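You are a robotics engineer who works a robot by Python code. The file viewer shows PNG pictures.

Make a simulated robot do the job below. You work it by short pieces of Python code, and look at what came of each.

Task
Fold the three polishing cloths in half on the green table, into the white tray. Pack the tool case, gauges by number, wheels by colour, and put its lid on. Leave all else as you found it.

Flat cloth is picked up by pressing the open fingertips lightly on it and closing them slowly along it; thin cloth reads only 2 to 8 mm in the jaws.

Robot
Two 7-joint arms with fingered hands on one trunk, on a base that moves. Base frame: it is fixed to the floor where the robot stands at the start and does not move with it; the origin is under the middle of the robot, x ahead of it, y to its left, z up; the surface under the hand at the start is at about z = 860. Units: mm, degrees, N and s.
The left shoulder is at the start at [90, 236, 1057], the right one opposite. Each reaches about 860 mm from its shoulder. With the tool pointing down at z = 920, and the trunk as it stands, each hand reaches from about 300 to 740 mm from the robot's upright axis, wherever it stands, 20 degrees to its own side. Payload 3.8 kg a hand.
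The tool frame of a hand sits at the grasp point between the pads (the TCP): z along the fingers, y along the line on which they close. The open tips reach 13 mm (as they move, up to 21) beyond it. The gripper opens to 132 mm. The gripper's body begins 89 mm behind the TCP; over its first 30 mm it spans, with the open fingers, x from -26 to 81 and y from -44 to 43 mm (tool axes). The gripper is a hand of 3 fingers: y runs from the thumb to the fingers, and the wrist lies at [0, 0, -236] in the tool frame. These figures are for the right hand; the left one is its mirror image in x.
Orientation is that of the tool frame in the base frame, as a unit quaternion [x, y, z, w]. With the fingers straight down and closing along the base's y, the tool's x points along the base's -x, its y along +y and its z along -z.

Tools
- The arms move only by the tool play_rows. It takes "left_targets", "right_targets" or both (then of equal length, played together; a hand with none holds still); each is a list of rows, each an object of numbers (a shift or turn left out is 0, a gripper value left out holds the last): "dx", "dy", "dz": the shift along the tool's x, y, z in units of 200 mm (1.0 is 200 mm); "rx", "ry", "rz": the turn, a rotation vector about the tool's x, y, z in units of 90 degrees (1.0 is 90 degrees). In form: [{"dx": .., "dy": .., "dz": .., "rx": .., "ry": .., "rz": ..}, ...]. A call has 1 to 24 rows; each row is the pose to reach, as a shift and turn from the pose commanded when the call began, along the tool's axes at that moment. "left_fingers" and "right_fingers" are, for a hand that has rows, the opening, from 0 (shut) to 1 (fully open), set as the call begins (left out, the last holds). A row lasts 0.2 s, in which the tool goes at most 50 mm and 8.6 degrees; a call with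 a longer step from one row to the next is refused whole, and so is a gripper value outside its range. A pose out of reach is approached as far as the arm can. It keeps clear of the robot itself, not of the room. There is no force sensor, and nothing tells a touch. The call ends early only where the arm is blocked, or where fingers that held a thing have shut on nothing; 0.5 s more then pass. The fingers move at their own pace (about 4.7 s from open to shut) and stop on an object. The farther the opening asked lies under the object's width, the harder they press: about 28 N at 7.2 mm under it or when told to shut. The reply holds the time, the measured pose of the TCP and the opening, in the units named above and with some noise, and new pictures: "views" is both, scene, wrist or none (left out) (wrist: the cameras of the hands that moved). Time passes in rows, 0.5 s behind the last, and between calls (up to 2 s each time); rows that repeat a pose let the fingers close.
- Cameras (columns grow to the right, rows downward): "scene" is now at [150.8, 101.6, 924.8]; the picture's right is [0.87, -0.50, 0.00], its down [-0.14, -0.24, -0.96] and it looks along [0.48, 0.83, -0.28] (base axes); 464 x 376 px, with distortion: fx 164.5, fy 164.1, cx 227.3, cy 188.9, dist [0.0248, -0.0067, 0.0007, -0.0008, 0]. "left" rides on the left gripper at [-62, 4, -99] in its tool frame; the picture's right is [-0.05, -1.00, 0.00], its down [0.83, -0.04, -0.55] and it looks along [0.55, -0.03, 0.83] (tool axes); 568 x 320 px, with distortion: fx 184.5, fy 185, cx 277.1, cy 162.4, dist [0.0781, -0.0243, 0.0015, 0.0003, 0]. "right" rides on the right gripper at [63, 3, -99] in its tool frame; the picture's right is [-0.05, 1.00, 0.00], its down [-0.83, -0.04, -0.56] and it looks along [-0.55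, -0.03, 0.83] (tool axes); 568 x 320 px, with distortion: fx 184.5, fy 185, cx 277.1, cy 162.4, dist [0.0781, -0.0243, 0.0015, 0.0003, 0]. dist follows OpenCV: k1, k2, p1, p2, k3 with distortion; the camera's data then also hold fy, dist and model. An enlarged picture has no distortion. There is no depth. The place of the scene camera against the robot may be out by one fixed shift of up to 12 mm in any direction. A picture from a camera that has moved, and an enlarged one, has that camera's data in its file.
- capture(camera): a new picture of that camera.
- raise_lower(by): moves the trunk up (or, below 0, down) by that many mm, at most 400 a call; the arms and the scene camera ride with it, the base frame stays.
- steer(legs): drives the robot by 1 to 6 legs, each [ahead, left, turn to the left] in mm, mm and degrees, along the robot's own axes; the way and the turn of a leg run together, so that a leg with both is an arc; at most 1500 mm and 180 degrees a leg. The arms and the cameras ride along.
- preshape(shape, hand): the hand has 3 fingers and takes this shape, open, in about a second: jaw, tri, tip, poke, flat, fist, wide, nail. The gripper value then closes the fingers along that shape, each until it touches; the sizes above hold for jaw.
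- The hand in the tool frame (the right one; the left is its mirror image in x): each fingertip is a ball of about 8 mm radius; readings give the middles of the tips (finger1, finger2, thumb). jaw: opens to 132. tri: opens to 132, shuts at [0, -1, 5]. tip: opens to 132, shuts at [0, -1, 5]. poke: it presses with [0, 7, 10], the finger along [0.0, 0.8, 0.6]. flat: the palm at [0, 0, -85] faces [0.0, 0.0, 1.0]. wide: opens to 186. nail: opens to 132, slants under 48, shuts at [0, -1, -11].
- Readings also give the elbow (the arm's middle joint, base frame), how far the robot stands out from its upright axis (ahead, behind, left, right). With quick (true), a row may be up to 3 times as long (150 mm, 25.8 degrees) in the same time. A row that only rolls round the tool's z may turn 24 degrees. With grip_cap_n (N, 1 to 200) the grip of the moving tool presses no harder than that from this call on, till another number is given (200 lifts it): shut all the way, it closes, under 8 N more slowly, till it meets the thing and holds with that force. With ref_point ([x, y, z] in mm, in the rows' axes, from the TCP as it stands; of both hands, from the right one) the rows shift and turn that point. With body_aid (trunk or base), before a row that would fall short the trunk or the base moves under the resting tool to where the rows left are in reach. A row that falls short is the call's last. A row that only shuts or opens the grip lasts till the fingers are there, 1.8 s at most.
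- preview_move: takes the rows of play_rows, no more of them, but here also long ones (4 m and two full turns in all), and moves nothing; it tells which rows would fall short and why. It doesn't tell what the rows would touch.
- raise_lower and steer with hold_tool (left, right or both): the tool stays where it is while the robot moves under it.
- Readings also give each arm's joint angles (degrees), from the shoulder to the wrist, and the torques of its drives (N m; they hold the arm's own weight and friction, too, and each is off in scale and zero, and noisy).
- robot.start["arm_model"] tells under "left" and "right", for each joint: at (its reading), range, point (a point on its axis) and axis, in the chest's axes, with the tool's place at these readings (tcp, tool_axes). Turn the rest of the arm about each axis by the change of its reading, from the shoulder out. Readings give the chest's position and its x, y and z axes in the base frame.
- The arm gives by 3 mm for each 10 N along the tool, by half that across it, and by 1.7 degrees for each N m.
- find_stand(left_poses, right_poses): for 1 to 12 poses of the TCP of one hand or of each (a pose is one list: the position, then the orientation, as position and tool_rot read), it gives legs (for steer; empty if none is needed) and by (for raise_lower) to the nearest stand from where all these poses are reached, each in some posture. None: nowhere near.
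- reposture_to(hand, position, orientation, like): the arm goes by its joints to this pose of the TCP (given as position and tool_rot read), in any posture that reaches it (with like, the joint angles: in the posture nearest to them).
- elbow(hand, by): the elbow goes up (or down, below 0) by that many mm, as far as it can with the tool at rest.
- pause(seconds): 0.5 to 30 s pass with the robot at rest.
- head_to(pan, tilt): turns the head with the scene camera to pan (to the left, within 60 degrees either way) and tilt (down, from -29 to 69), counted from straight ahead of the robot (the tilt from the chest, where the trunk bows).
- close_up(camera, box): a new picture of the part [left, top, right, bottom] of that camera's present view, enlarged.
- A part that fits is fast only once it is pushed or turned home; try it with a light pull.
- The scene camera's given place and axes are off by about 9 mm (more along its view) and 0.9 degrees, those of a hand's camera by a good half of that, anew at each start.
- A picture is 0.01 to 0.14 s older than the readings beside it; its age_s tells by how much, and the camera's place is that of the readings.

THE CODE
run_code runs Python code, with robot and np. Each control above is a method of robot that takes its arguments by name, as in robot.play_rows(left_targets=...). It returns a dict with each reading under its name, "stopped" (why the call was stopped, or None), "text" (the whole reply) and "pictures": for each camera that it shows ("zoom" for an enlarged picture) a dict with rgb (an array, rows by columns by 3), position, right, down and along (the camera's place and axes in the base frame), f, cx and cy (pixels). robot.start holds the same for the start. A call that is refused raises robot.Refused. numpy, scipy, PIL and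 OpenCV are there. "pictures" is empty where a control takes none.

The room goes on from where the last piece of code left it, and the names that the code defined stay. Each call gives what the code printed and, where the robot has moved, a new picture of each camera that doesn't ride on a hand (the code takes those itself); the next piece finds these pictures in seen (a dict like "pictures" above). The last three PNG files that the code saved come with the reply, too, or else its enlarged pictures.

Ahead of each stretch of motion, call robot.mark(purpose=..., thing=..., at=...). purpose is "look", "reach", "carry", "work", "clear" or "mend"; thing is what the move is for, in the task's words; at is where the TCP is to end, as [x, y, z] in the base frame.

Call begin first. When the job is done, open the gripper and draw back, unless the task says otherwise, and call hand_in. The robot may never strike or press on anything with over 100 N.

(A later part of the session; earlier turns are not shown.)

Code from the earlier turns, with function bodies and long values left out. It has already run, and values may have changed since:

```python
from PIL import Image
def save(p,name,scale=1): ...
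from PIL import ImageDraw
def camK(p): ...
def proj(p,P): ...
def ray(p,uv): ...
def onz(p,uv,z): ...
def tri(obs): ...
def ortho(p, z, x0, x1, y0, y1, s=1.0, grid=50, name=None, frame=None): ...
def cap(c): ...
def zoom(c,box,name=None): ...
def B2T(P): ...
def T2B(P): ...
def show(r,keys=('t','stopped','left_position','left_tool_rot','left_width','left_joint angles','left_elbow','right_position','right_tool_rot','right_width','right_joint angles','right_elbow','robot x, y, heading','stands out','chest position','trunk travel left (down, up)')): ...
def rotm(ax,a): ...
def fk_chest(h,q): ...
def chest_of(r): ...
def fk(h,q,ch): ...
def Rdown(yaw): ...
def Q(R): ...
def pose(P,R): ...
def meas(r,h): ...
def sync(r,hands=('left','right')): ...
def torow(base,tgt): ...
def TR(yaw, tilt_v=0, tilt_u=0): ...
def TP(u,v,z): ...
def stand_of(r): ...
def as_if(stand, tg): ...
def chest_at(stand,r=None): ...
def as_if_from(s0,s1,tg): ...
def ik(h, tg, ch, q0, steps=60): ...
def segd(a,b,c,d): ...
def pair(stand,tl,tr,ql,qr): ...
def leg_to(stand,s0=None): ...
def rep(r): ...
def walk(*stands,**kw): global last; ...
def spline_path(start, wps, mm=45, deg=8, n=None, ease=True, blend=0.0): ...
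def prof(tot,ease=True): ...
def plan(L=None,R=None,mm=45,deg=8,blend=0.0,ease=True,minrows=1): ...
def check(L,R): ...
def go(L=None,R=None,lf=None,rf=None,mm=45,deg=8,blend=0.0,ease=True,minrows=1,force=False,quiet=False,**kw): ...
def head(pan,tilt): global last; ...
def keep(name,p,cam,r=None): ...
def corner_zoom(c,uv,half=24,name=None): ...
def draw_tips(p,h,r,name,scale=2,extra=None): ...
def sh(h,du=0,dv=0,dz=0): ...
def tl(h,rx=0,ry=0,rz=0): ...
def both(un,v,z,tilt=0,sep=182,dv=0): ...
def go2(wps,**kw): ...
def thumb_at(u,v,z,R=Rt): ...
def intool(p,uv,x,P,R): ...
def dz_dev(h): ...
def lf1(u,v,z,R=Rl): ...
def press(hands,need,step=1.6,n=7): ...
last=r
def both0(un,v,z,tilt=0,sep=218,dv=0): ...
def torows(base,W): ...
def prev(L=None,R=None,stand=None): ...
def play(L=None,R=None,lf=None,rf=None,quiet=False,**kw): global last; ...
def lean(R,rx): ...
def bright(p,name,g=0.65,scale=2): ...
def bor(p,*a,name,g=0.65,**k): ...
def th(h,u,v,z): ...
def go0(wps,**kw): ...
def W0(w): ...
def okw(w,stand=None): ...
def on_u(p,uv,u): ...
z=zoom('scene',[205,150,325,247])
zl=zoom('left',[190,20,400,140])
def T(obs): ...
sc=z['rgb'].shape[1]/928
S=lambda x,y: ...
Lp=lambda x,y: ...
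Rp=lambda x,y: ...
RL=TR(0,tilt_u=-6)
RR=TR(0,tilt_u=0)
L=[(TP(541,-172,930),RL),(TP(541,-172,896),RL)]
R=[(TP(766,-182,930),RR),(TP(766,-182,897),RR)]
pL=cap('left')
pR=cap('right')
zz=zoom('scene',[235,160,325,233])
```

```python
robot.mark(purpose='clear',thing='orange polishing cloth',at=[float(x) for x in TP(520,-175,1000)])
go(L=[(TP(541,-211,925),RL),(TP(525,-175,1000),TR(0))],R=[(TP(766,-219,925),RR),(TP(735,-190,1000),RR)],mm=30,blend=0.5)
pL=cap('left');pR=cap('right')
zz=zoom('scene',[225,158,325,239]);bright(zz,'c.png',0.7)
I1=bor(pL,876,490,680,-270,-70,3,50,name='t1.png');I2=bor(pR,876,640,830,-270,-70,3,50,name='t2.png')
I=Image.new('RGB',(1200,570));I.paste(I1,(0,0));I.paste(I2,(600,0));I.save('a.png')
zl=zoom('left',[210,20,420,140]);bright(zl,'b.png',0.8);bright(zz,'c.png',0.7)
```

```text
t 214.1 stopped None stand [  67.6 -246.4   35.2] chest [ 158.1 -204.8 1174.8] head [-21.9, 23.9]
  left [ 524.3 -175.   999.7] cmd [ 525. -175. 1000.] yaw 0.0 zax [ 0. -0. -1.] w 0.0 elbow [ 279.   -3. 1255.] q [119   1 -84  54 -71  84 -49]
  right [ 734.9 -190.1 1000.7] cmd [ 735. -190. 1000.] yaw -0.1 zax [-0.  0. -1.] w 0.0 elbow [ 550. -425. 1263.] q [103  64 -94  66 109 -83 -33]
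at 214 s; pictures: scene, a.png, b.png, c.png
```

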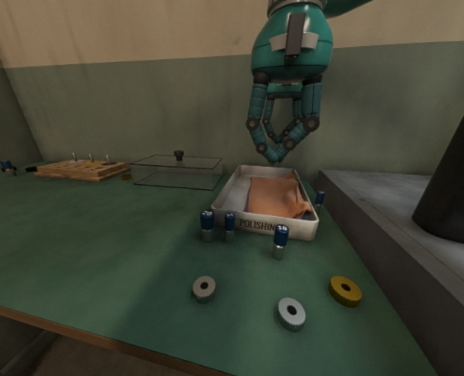

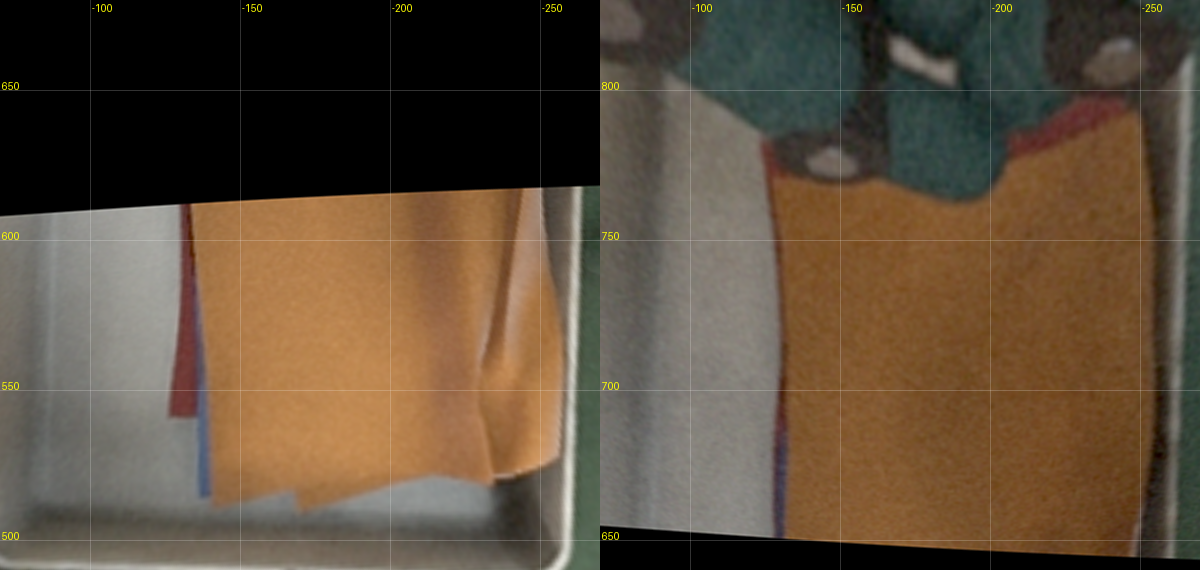

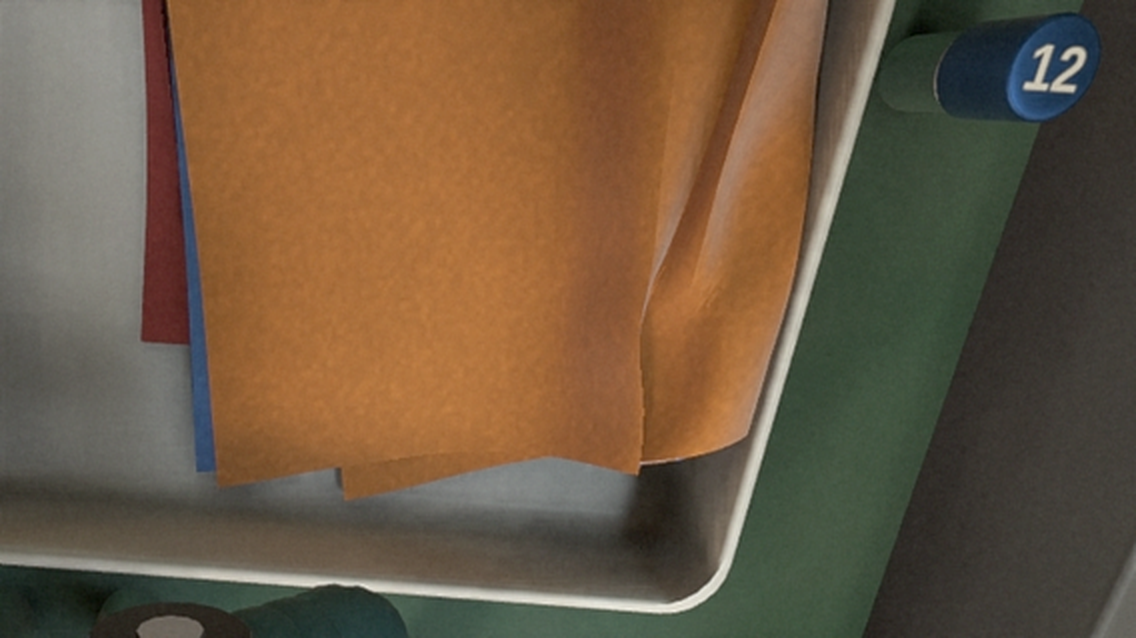

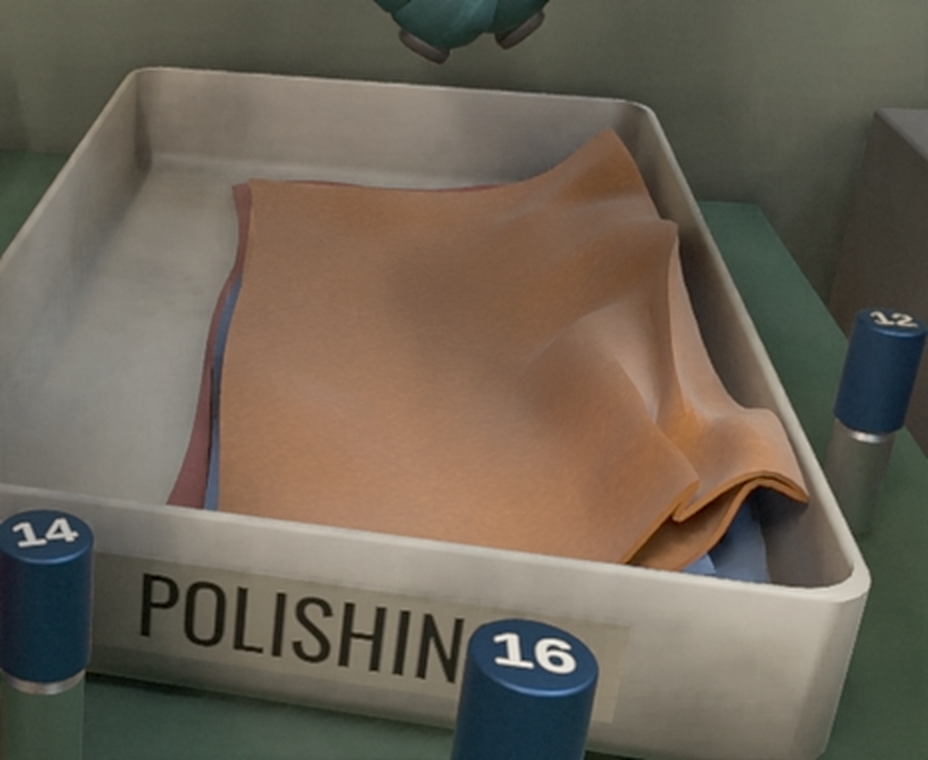

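```python
robot.mark(purpose='mend',thing='polishing cloths (centre the stack in the tray)',at=[float(x) for x in TP(562,-128,890)])
R0=TR(0)
go(L=[(TP(562,-160,925),R0),(TP(562,-160,893),R0)],R=[(TP(748,-158,925),R0),(TP(748,-158,893),R0)],mm=25,blend=0.5)
base={h:dz_dev(h) for h in ('left','right')};print(base)
zz=zoom('scene',[225,158,325,239]);bright(zz,'c.png',0.7)
print(last['left_fingertips'],last['right_fingertips'])
```

```text
t 216.1 stopped None stand [  67.5 -246.5   35.2] chest [ 158.2 -204.4 1174.1] head [-21.9, 23.9]
  left [ 561.6 -160.2  893.1] cmd [ 562. -160.  893.] yaw -0.1 zax [ 0. -0. -1.] w 0.0 elbow [ 286.  -49. 1175.] q [108 -12 -89  31 -76  80 -63]
  right [ 748.  -157.8  893.6] cmd [ 748. -158.  893.] yaw -0.1 zax [ 0.  0. -1.] w 0.0 elbow [ 556. -377. 1202.] q [ 94  53 -96  55 108 -74 -36]
{'left': np.float64(0.10000000000002274), 'right': np.float64(0.6000000000000227)}
[[-12.9, 5.0, 5.3], [12.5, 5.1, 4.9], [0.1, -3.1, 2.4]] [[12.8, 3.6, 5.6], [-11.7, 5.6, 4.7], [0.0, -4.0, 2.9]]
at 216 s; pictures: scene, c.png
```

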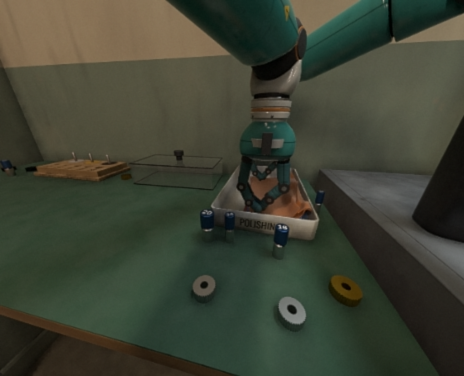

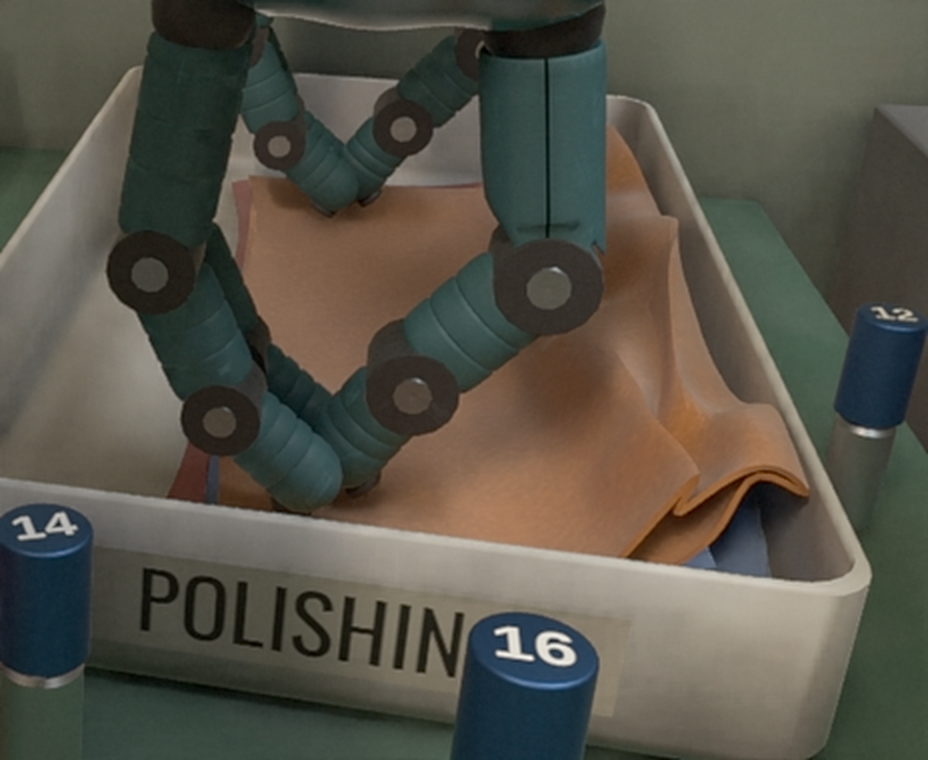

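```python
go(L=[(TP(562,-160,892),R0),(TP(563,-130,892),R0)],R=[(TP(748,-158,891),R0),(TP(749,-130,891),R0)],mm=8,ease=False)
print({h:dz_dev(h) for h in ('left','right')})
pL=cap('left');pR=cap('right')
zz=zoom('scene',[225,158,325,239]);bright(zz,'c.png',0.7);bright(pL,'l.png',0.7);bright(pR,'r.png',0.7)
```

```text
t 217.4 stopped None stand [  67.5 -246.5   35.2] chest [ 158.4 -204.5 1174.1] head [-21.9, 23.9]
  left [ 562.7 -130.4  892.2] cmd [ 563. -130.  892.] yaw 0.0 zax [ 0. -0. -1.] w 0.0 elbow [ 287.  -22. 1177.] q [107  -7 -89  35 -76  79 -63]
  right [ 748.8 -130.2  891.8] cmd [ 749. -130.  891.] yaw -0.1 zax [ 0.  0. -1.] w 0.0 elbow [ 551. -346. 1193.] q [ 94  47 -94  48 108 -76 -37]
{'left': np.float64(0.20000000000004547), 'right': np.float64(0.7999999999999545)}
at 217 s; pictures: scene, c.png, l.png, r.png
```

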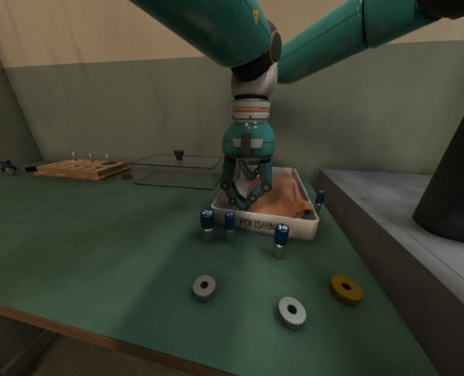

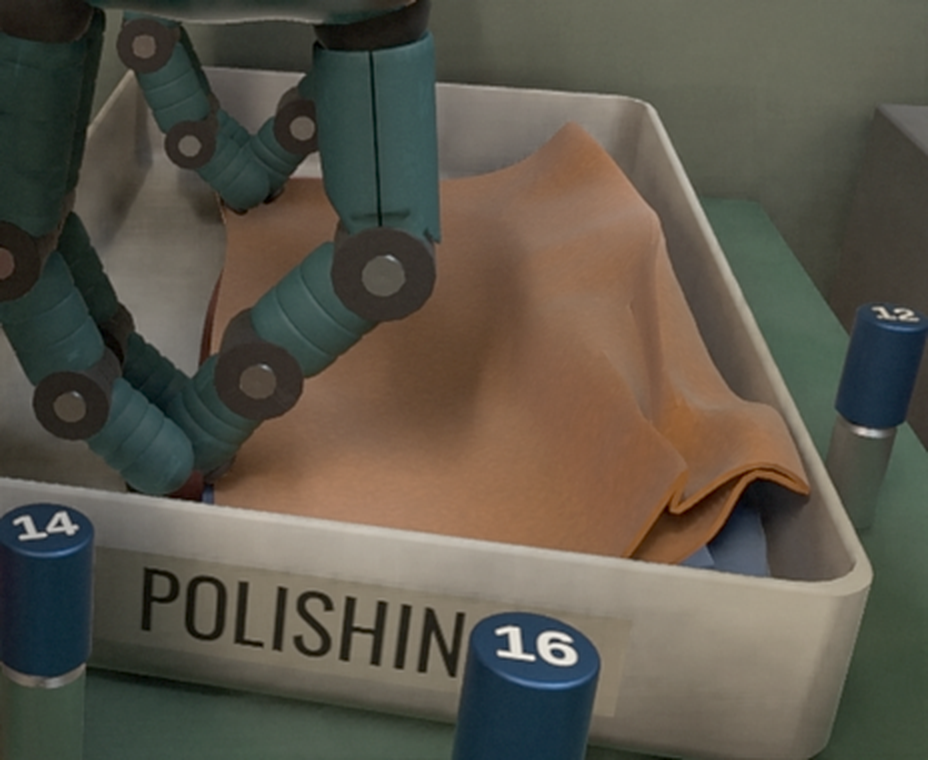

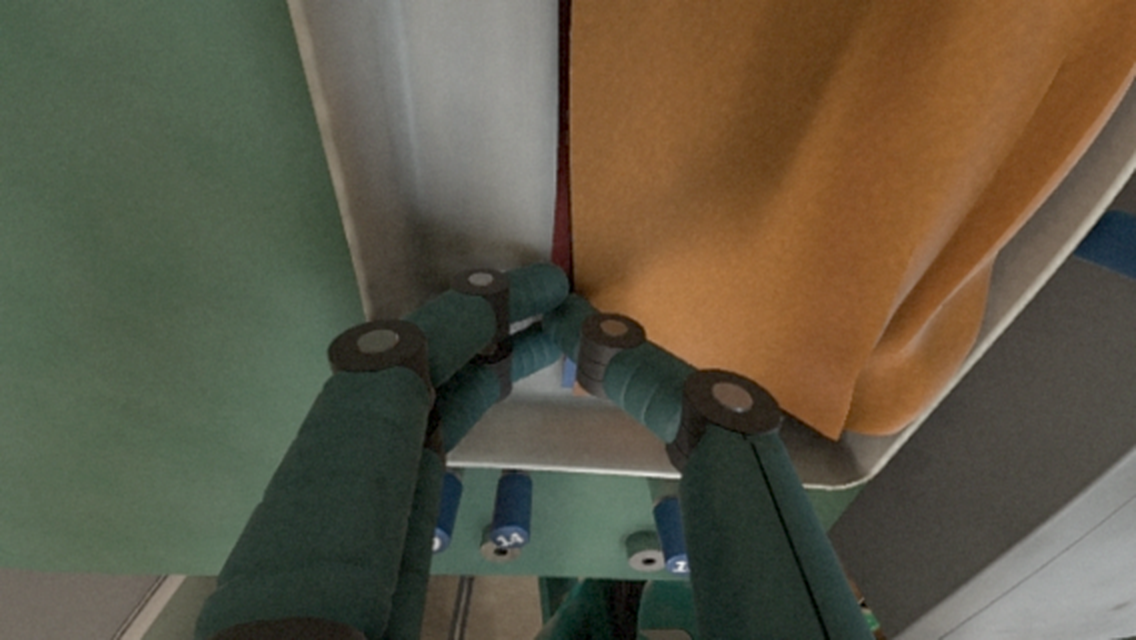

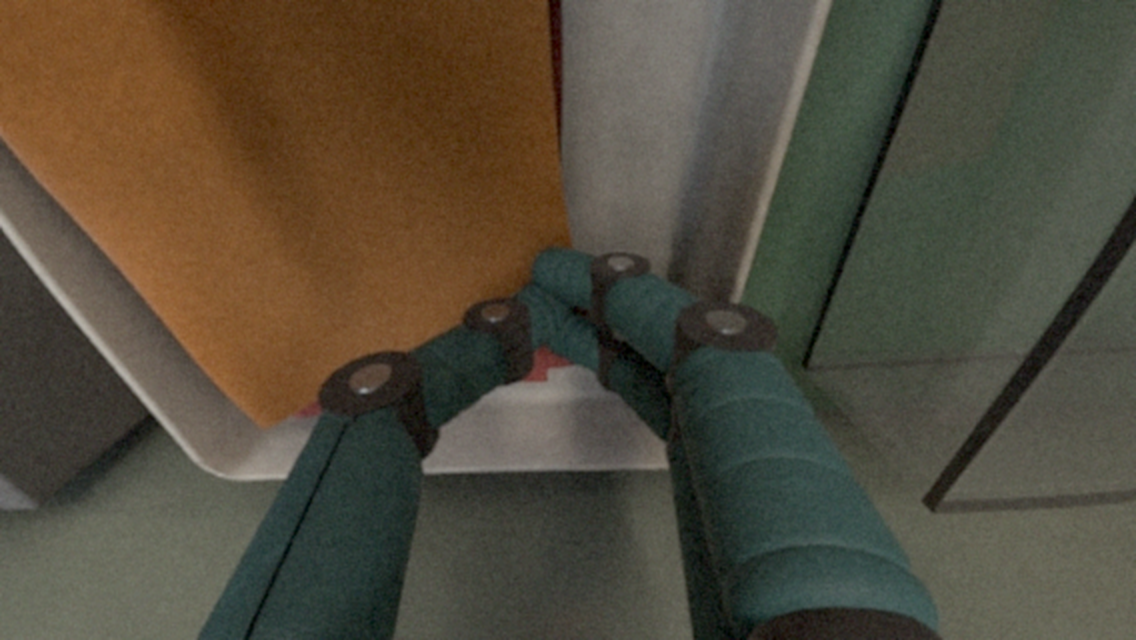

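```python
go(L=[(TP(563,-135,902),R0),(TP(562,-162,902),R0),(TP(562,-165,889),R0)],R=[(TP(749,-135,902),R0),(TP(748,-160,902),R0),(TP(748,-163,889),R0)],mm=14,blend=0.5)
press(('left','right'),{'left':1.0,'right':1.7})
print(last['left_fingertips'],last['right_fingertips'])
zz=zoom('scene',[225,158,325,239]);bright(zz,'c.png',0.7)
```

```text
t 218.9 stopped None stand [  67.6 -246.4   35.2] chest [ 158.2 -204.4 1174.2] head [-21.9, 23.9]
  left [ 561.7 -165.5  889.2] cmd [ 562. -165.  889.] yaw 0.0 zax [ 0. -0. -1.] w 0.0 elbow [ 286.  -58. 1171.] q [108 -13 -89  29 -76  80 -63]
  right [ 747.8 -162.8  889.7] cmd [ 748. -163.  889.] yaw -0.1 zax [ 0.  0. -1.] w 0.0 elbow [ 557. -380. 1203.] q [ 94  54 -97  56 108 -73 -36]
{'left': (np.float64(889.0), np.float64(0.2)), 'right': (np.float64(889.0), np.float64(0.7))}
{'left': (np.float64(887.4), np.float64(0.1)), 'right': (np.float64(887.6), np.float64(0.8))}
{'left': (np.float64(885.8), np.float64(1.2)), 'right': (np.float64(886.3), np.float64(1.1))}
{'left': (np.float64(885.8), np.float64(1.1)), 'right': (np.float64(885.3), np.float64(2.0))}
[[-12.9, 5.0, 5.3], [11.6, 3.8, 4.3], [0.1, -0.7, 3.2]] [[11.8, 2.9, 4.9], [-11.8, 5.5, 4.4], [0.6, -1.9, 2.7]]
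at 220 s; pictures: scene, c.png
```

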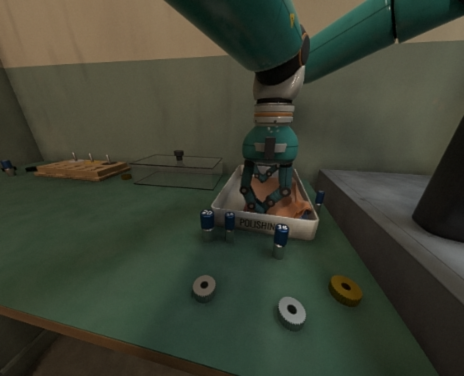

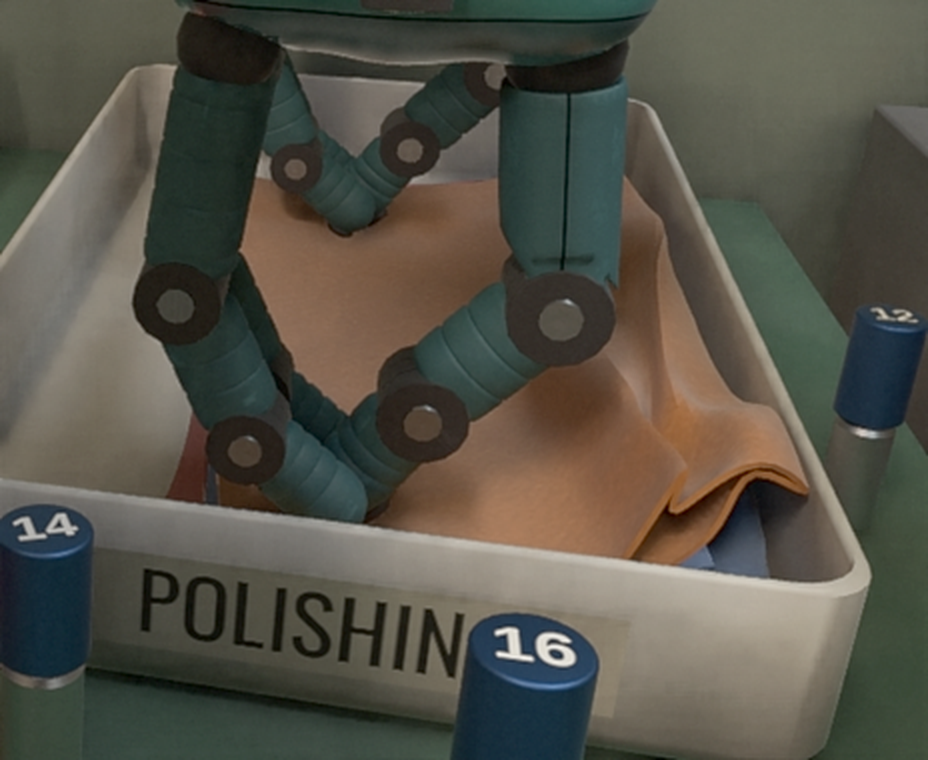

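```python
go(L=[sh('left',du=2,dv=30)],R=[sh('right',du=2,dv=28)],mm=8)
print({h:dz_dev(h) for h in ('left','right')})
pL=cap('left');pR=cap('right')
zz=zoom('scene',[225,158,325,239]);bright(zz,'c.png',0.7);bright(pL,'l.png',0.7);bright(pR,'r.png',0.7)
```

```text
t 221.9 stopped None stand [  67.5 -246.5   35.2] chest [ 158.  -204.8 1174.1] head [-21.9, 23.9]
  left [ 563.2 -135.5  887. ] cmd [ 564.  -135.   885.8] yaw 0.0 zax [ 0. -0. -1.] w 0.0 elbow [ 286.  -31. 1173.] q [107  -9 -90  33 -76  79 -64]
  right [ 749.7 -135.3  887. ] cmd [ 750.  -135.   885.3] yaw -0.1 zax [ 0.  0. -1.] w 0.0 elbow [ 552. -349. 1192.] q [ 94  48 -96  48 108 -75 -37]
{'left': np.float64(1.2000000000000455), 'right': np.float64(1.7000000000000455)}
at 222 s; pictures: scene, c.png, l.png, r.png
```

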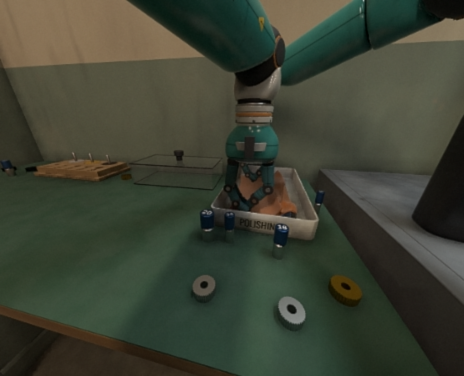

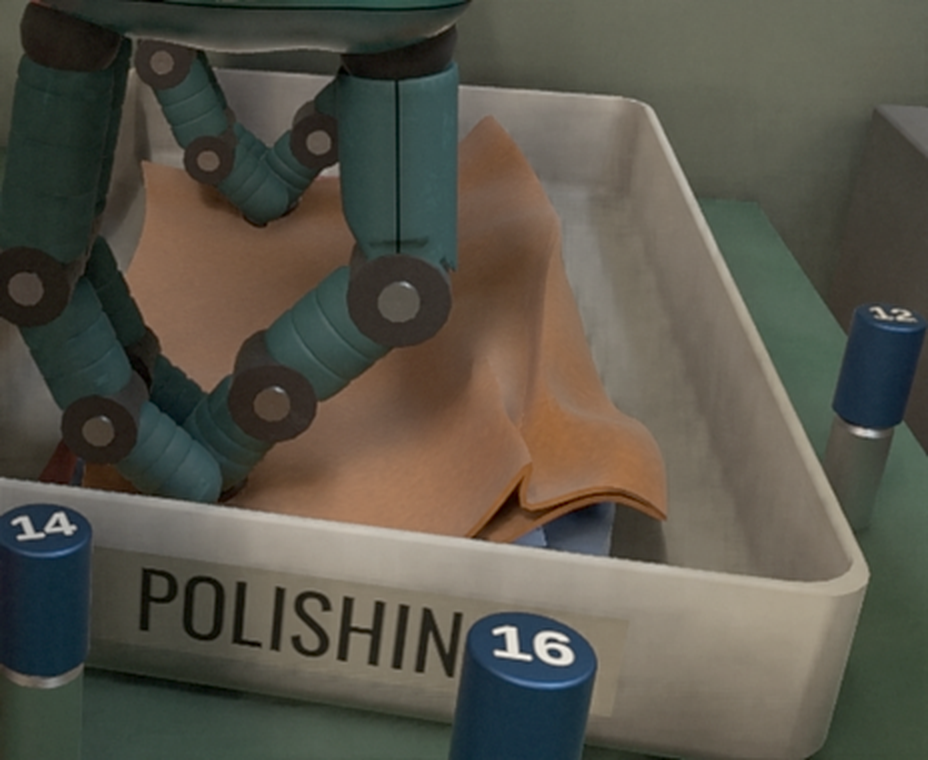

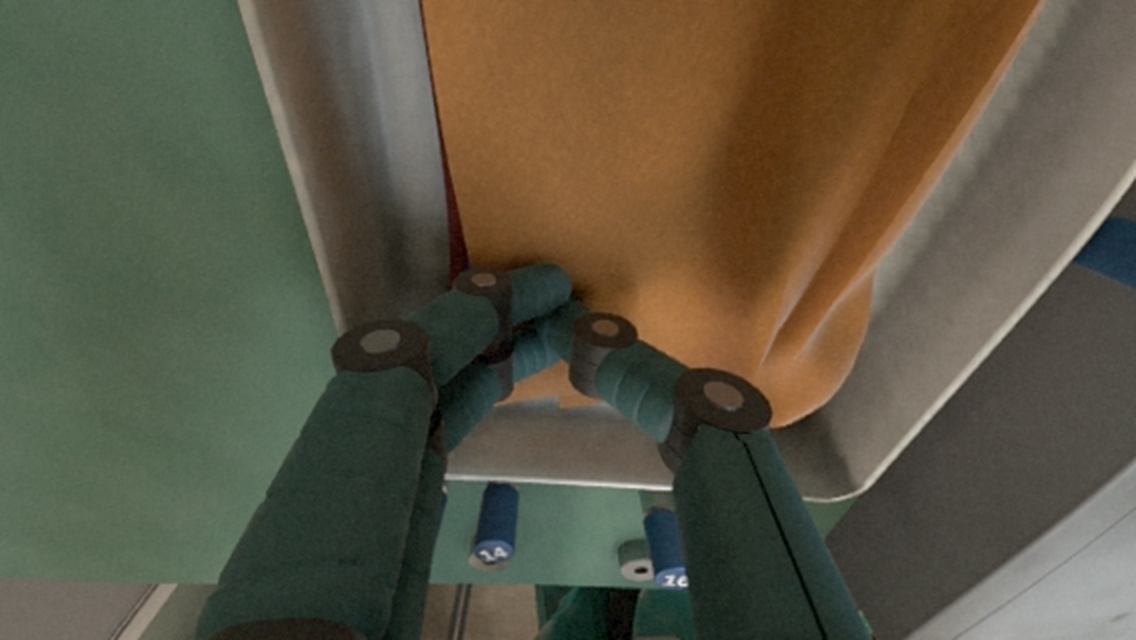

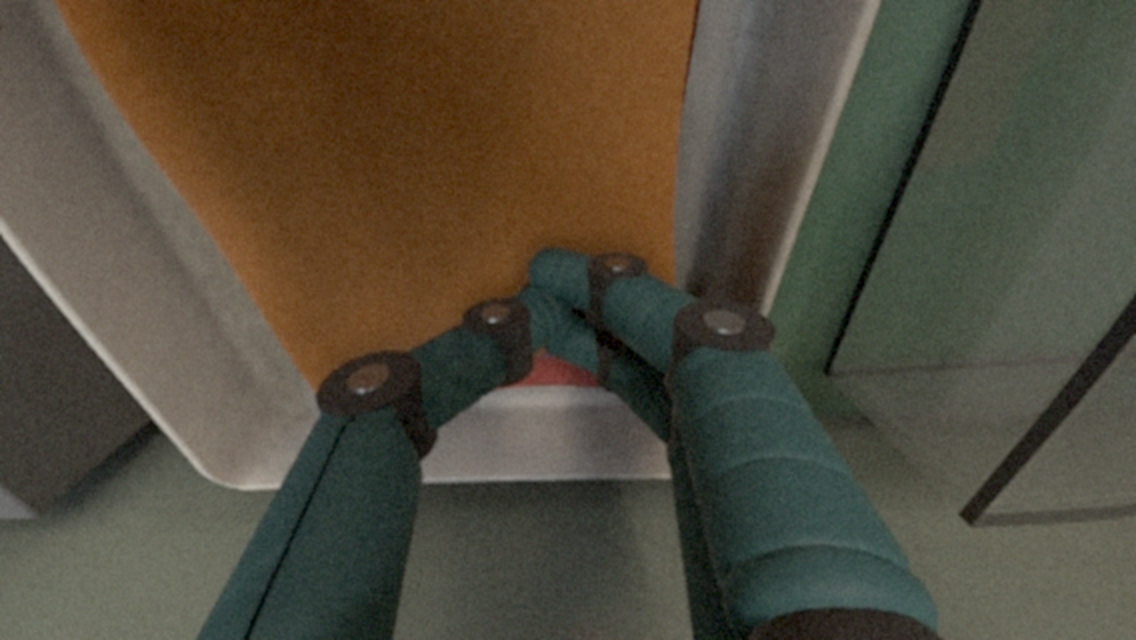

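```python
robot.mark(purpose='mend',thing='orange polishing cloth (pinch the fold anew)',at=[float(x) for x in TP(545,-195,900)])
go(L=[(TP(564,-135,905),R0)],R=[(TP(750,-135,905),R0)],mm=20,quiet=True)
go(L=[(TP(556,-160,940),R0),(TP(545,-192,945),R0)],R=[(TP(756,-160,940),R0),(TP(762,-200,945),R0)],lf=0.3,rf=0.27,mm=25,blend=0.5)
pL=cap('left');pR=cap('right')
zz=zoom('scene',[225,158,325,239]);bright(zz,'c.png',0.7);bright(pL,'l.png',0.7);bright(pR,'r.png',0.7)
```

```text
t 224.1 stopped None stand [  67.6 -246.4   35.2] chest [ 158.1 -204.6 1174.5] head [-21.9, 23.9]
  left [ 544.9 -192.4  945.2] cmd [ 545. -192.  945.] yaw 0.0 zax [ 0. -0. -1.] w 40.3 elbow [ 287.  -43. 1212.] q [114  -8 -86  41 -74  82 -54]
  right [ 762.1 -200.3  945.3] cmd [ 762. -200.  945.] yaw -0.1 zax [ 0.  0. -1.] w 35.9 elbow [ 556. -413. 1233.] q [ 98  60 -96  59 109 -78 -39]
at 224 s; pictures: scene, c.png, l.png, r.png
```

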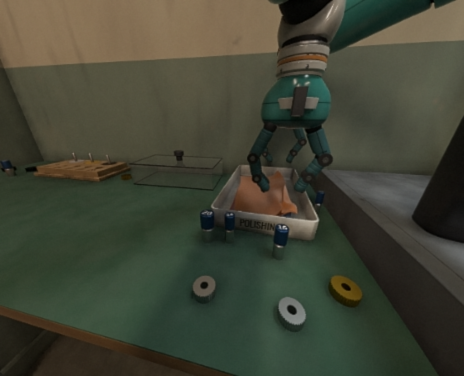

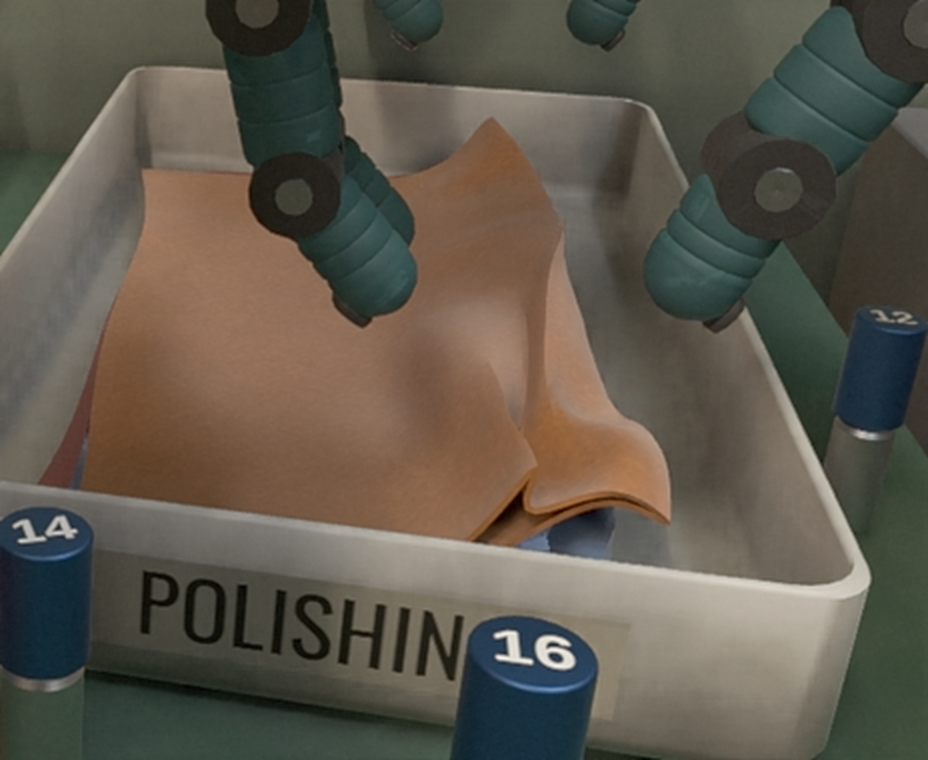

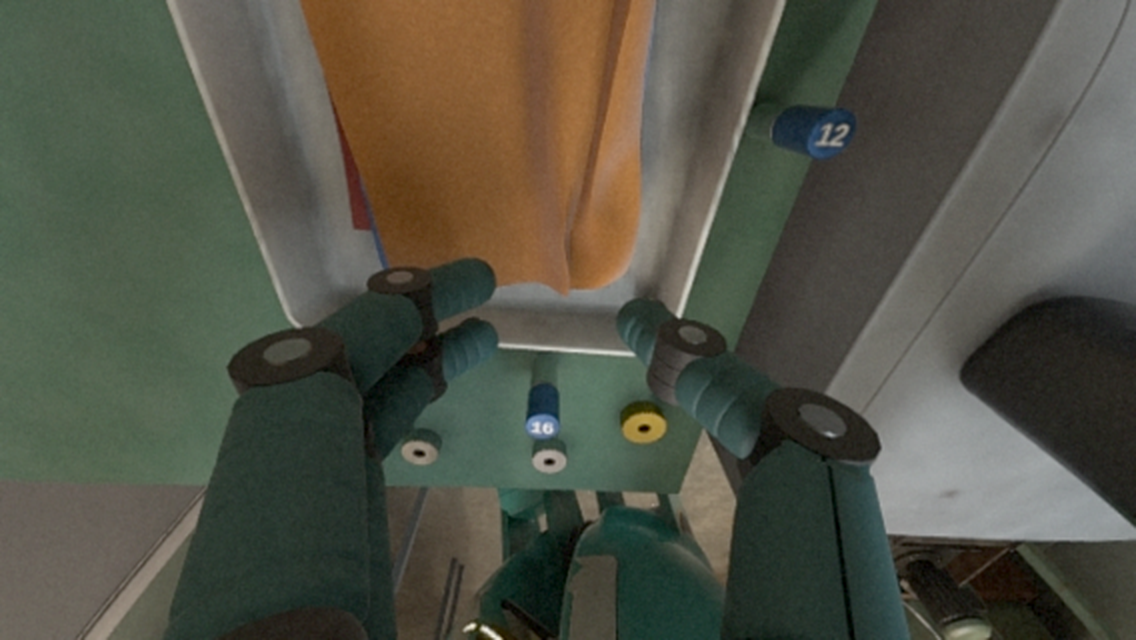

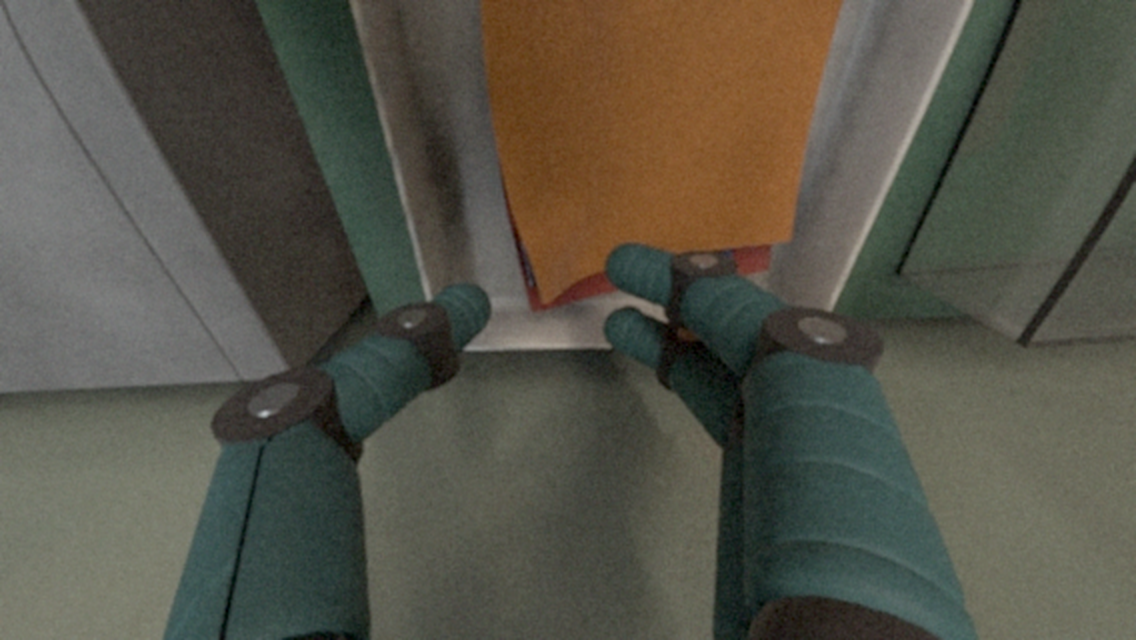

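```python
z=zz;sc=z['rgb'].shape[1]/928
# correct the scene camera by the fingertips of both hands seen in this zoom
def tipw(h,i):
    P,R=meas(last,h);return P+R@np.array(last[h+'_fingertips'][i])
for h in ('left','right'):
    print(h,[ (B2T(tipw(h,i)).round(1),(proj(z,tipw(h,i))[0]/sc).round(0)) for i in range(3)])
print('g16',T([S(532,648),Lp(542,428)]),'g12',T([S(891,318),Lp(833,134)]))
print('peak',T([S(535,466),Lp(567,292)]),'flap',T([S(669,522),Lp(623,277)]),'valley',T([S(535,508),Lp(575,290)]))
print('far ridge',T([S(492,119),Rp(545,303)]),'far corner',T([S(144,169),Rp(792,241)]))
zl=zoom('left',[220,60,360,160]);bright(zl,'a.png',0.8)
zs=zoom('scene',[268,195,308,228]);bright(zs,'b.png',0.7)
zr=zoom('right',[225,80,365,160]);bright(zr,'c.png',0.7)
```

```text
left [(array([ 557.1, -164.7,  939.8]), array([395., 239.])), (array([ 532.8, -164.3,  940. ]), array([391., 287.])), (array([ 544.6, -221.8,  942. ]), array([720., 280.]))]
right [(array([ 750.2, -173.8,  940.3]), array([434.,   9.])), (array([ 774.4, -174.1,  939.2]), array([434.,  -5.])), (array([ 761.4, -227.7,  941.6]), array([616.,   6.]))]
g16 (array([ 461. , -188.5,  916.7]), [1.0, 1.0]) g12 (array([ 596.5, -270.1,  917. ]), [2.0, 2.0])
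peak (array([ 533.5, -195.7,  906.1]), [1.8, 1.8]) flap (array([ 536.8, -221. ,  895.8]), [1.4, 1.4]) valley (array([ 531. , -198.1,  898.8]), [3.4, 3.4])
far ridge (array([ 786.8, -201.7,  895.8]), [4.1, 4.1]) far corner (array([774. , -84.2, 871.9]), [2.1, 2.1])
at 224 s; pictures: a.png, b.png, c.png
```

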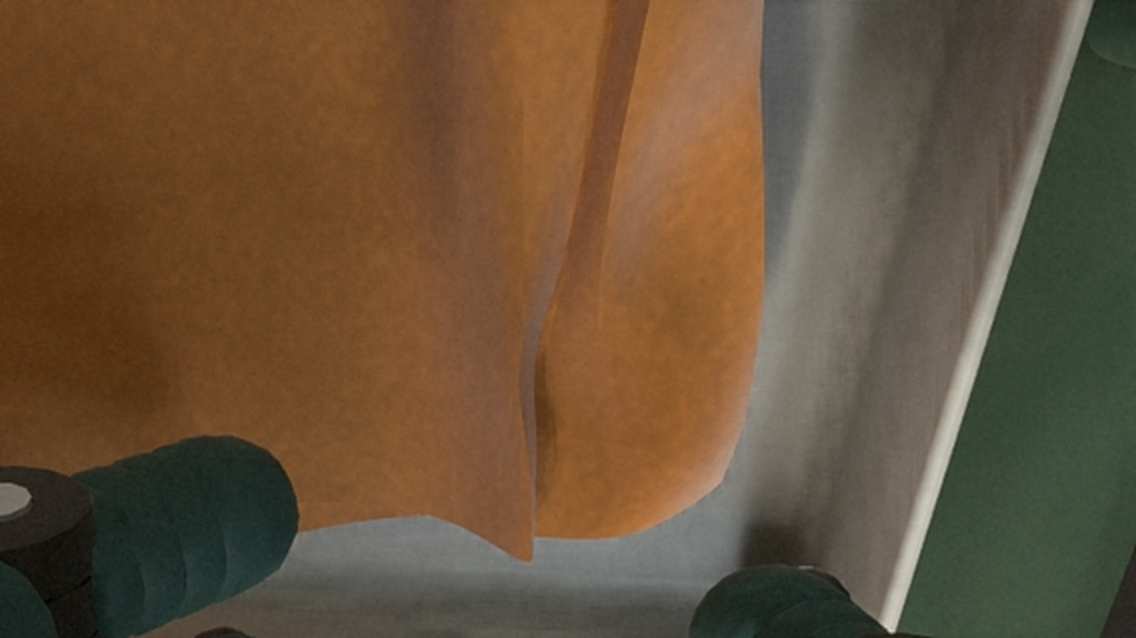

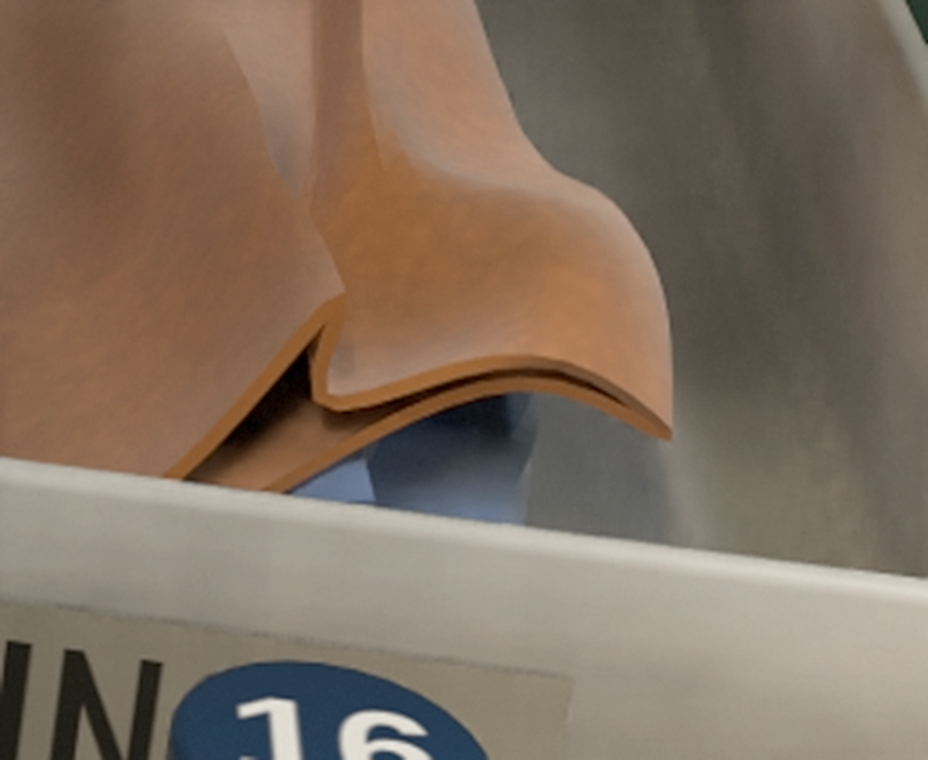

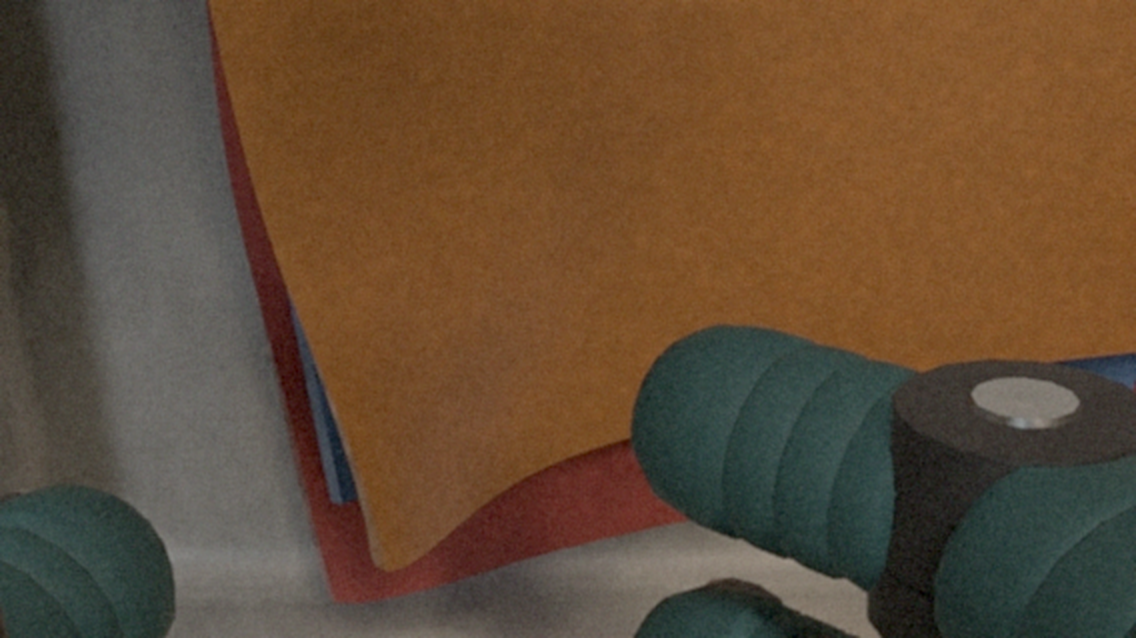

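```python
robot.mark(purpose='mend',thing='orange polishing cloth (draw the upper layer even)',at=[float(x) for x in TP(640,-200,898)])
go(L=[(TP(510,-150,985),R0),(TP(462,-100,995),R0)],R=[(TP(730,-200,948),R0),(TP(645,-198,945),R0)],rf=0.19,mm=30,blend=0.7)
pL=cap('left');pR=cap('right')
zz=zoom('scene',[235,160,325,233]);bright(zz,'c.png',0.7);bright(pL,'l.png',0.7);bright(pR,'r.png',0.7)
```

```text
t 225.8 stopped None stand [  67.5 -246.5   35.2] chest [ 158.5 -204.3 1174.1] head [-21.9, 23.9]
  left [461.6 -99.6 994.7] cmd [ 462. -100.  995.] yaw 0.0 zax [ 0.  0. -1.] w 40.3 elbow [ 245.  104. 1274.] q [116  21 -86  84 -73  80 -41]
  right [ 645.1 -197.7  944.7] cmd [ 645. -198.  945.] yaw -0.2 zax [ 0.  0. -1.] w 25.5 elbow [ 546. -469. 1264.] q [103  71 -98  94 104 -72 -14]
at 226 s; pictures: scene, c.png, l.png, r.png
```

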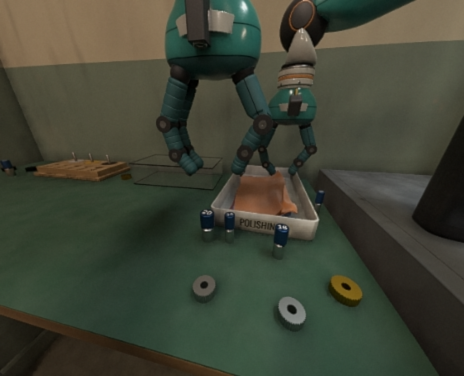

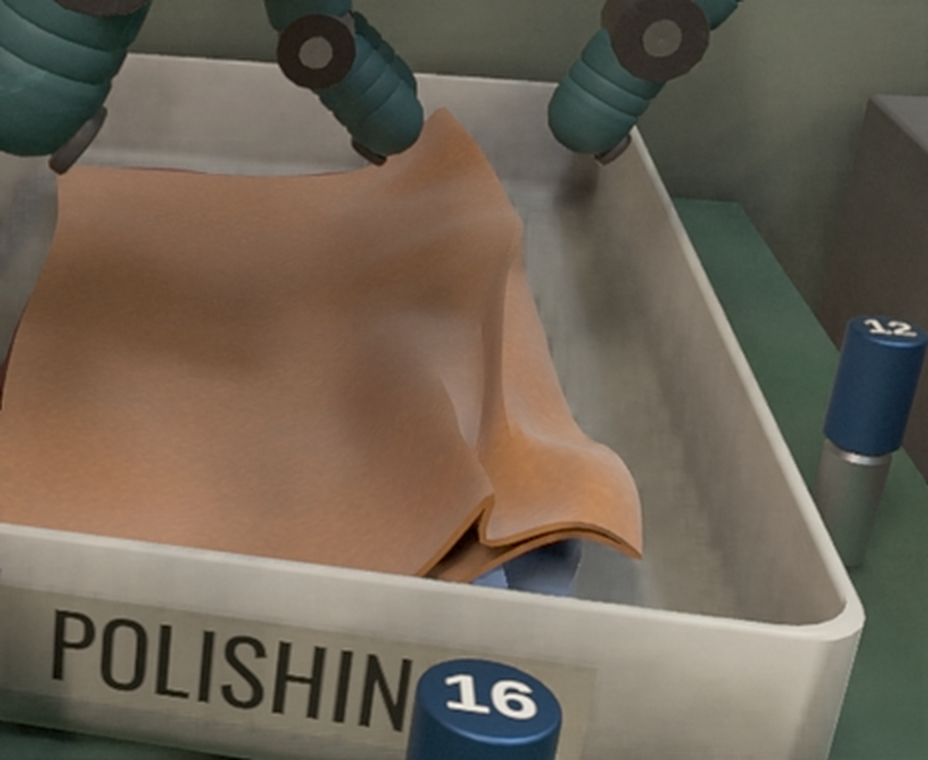

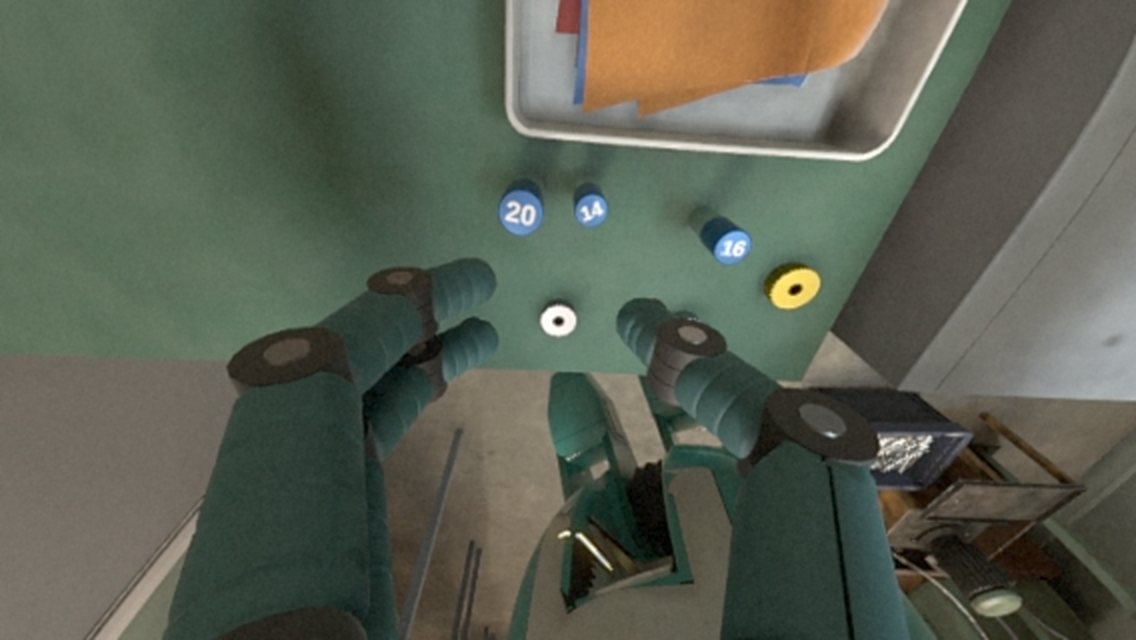

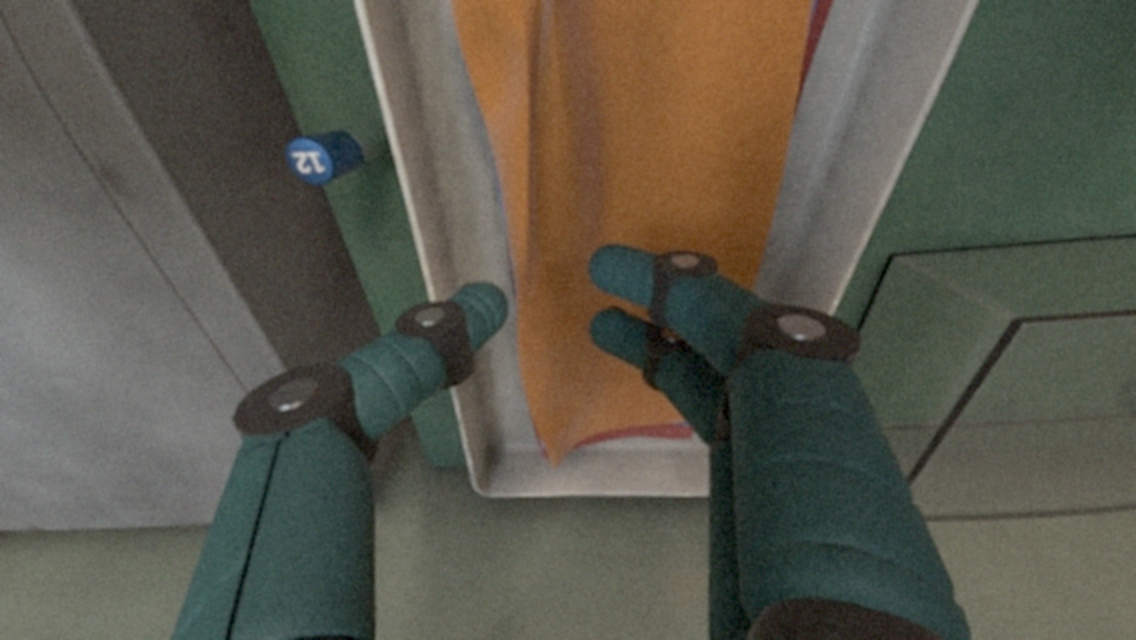

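```python
keep('LF',pL,'left');keep('RF',pR,'right')
zg=zoom('left',[230,75,430,188]);keep('zgF',zg,'left')
z=zz;sc=z['rgb'].shape[1]/928
bor(pR,890,540,810,-260,-70,3,25,name='a.png',g=0.6)
zr=zoom('right',[190,20,400,150]);bright(zr,'b.png',0.6)
# ridge line and fold edge: for each z, project the right-camera line into the scene zoom
im=np.clip((np.asarray(z['rgb'])/255.)**0.6*255,0,255).astype(np.uint8);I=Image.fromarray(im).resize((928,760),Image.LANCZOS);d=ImageDraw.Draw(I)
ridge=[(530,60),(528,120),(526,180),(524,240),(521,300)];edge=[(478,100),(495,160),(507,220),(514,280),(517,340)]
for zz_,col in ((880,'cyan'),(890,'yellow'),(900,'red')):
    for ln in (ridge,edge):
        P=onz(pR,[(x/2,y/2) for x,y in ln],zz_);q=proj(z,P)/sc+np.array([-17,0])
        d.line([tuple(x) for x in q],fill=col,width=1)
        for x in q: d.ellipse([x[0]-2,x[1]-2,x[0]+2,x[1]+2],outline=col)
        print(zz_,B2T(P)[:,:2].round(0).tolist())
I.save('c.png')
for h in ('right',): print([(proj(z,tipw(h,i))[0]/sc).round(0) for i in range(3)])
```

```text
880 [[579.0, -203.0], [597.0, -205.0], [619.0, -208.0], [645.0, -212.0], [676.0, -216.0]]
880 [[590.0, -223.0], [610.0, -220.0], [635.0, -218.0], [665.0, -219.0], [701.0, -221.0]]
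890 [[579.0, -202.0], [596.0, -204.0], [616.0, -207.0], [641.0, -210.0], [671.0, -215.0]]
890 [[590.0, -221.0], [609.0, -218.0], [632.0, -217.0], [660.0, -217.0], [694.0, -220.0]]
900 [[580.0, -202.0], [595.0, -204.0], [614.0, -206.0], [637.0, -209.0], [665.0, -214.0]]
900 [[589.0, -220.0], [607.0, -217.0], [629.0, -215.0], [655.0, -216.0], [687.0, -218.0]]
[array([400., 119.]), array([395.,  85.]), array([605., 111.])]
at 226 s; pictures: a.png, b.png, c.png
```

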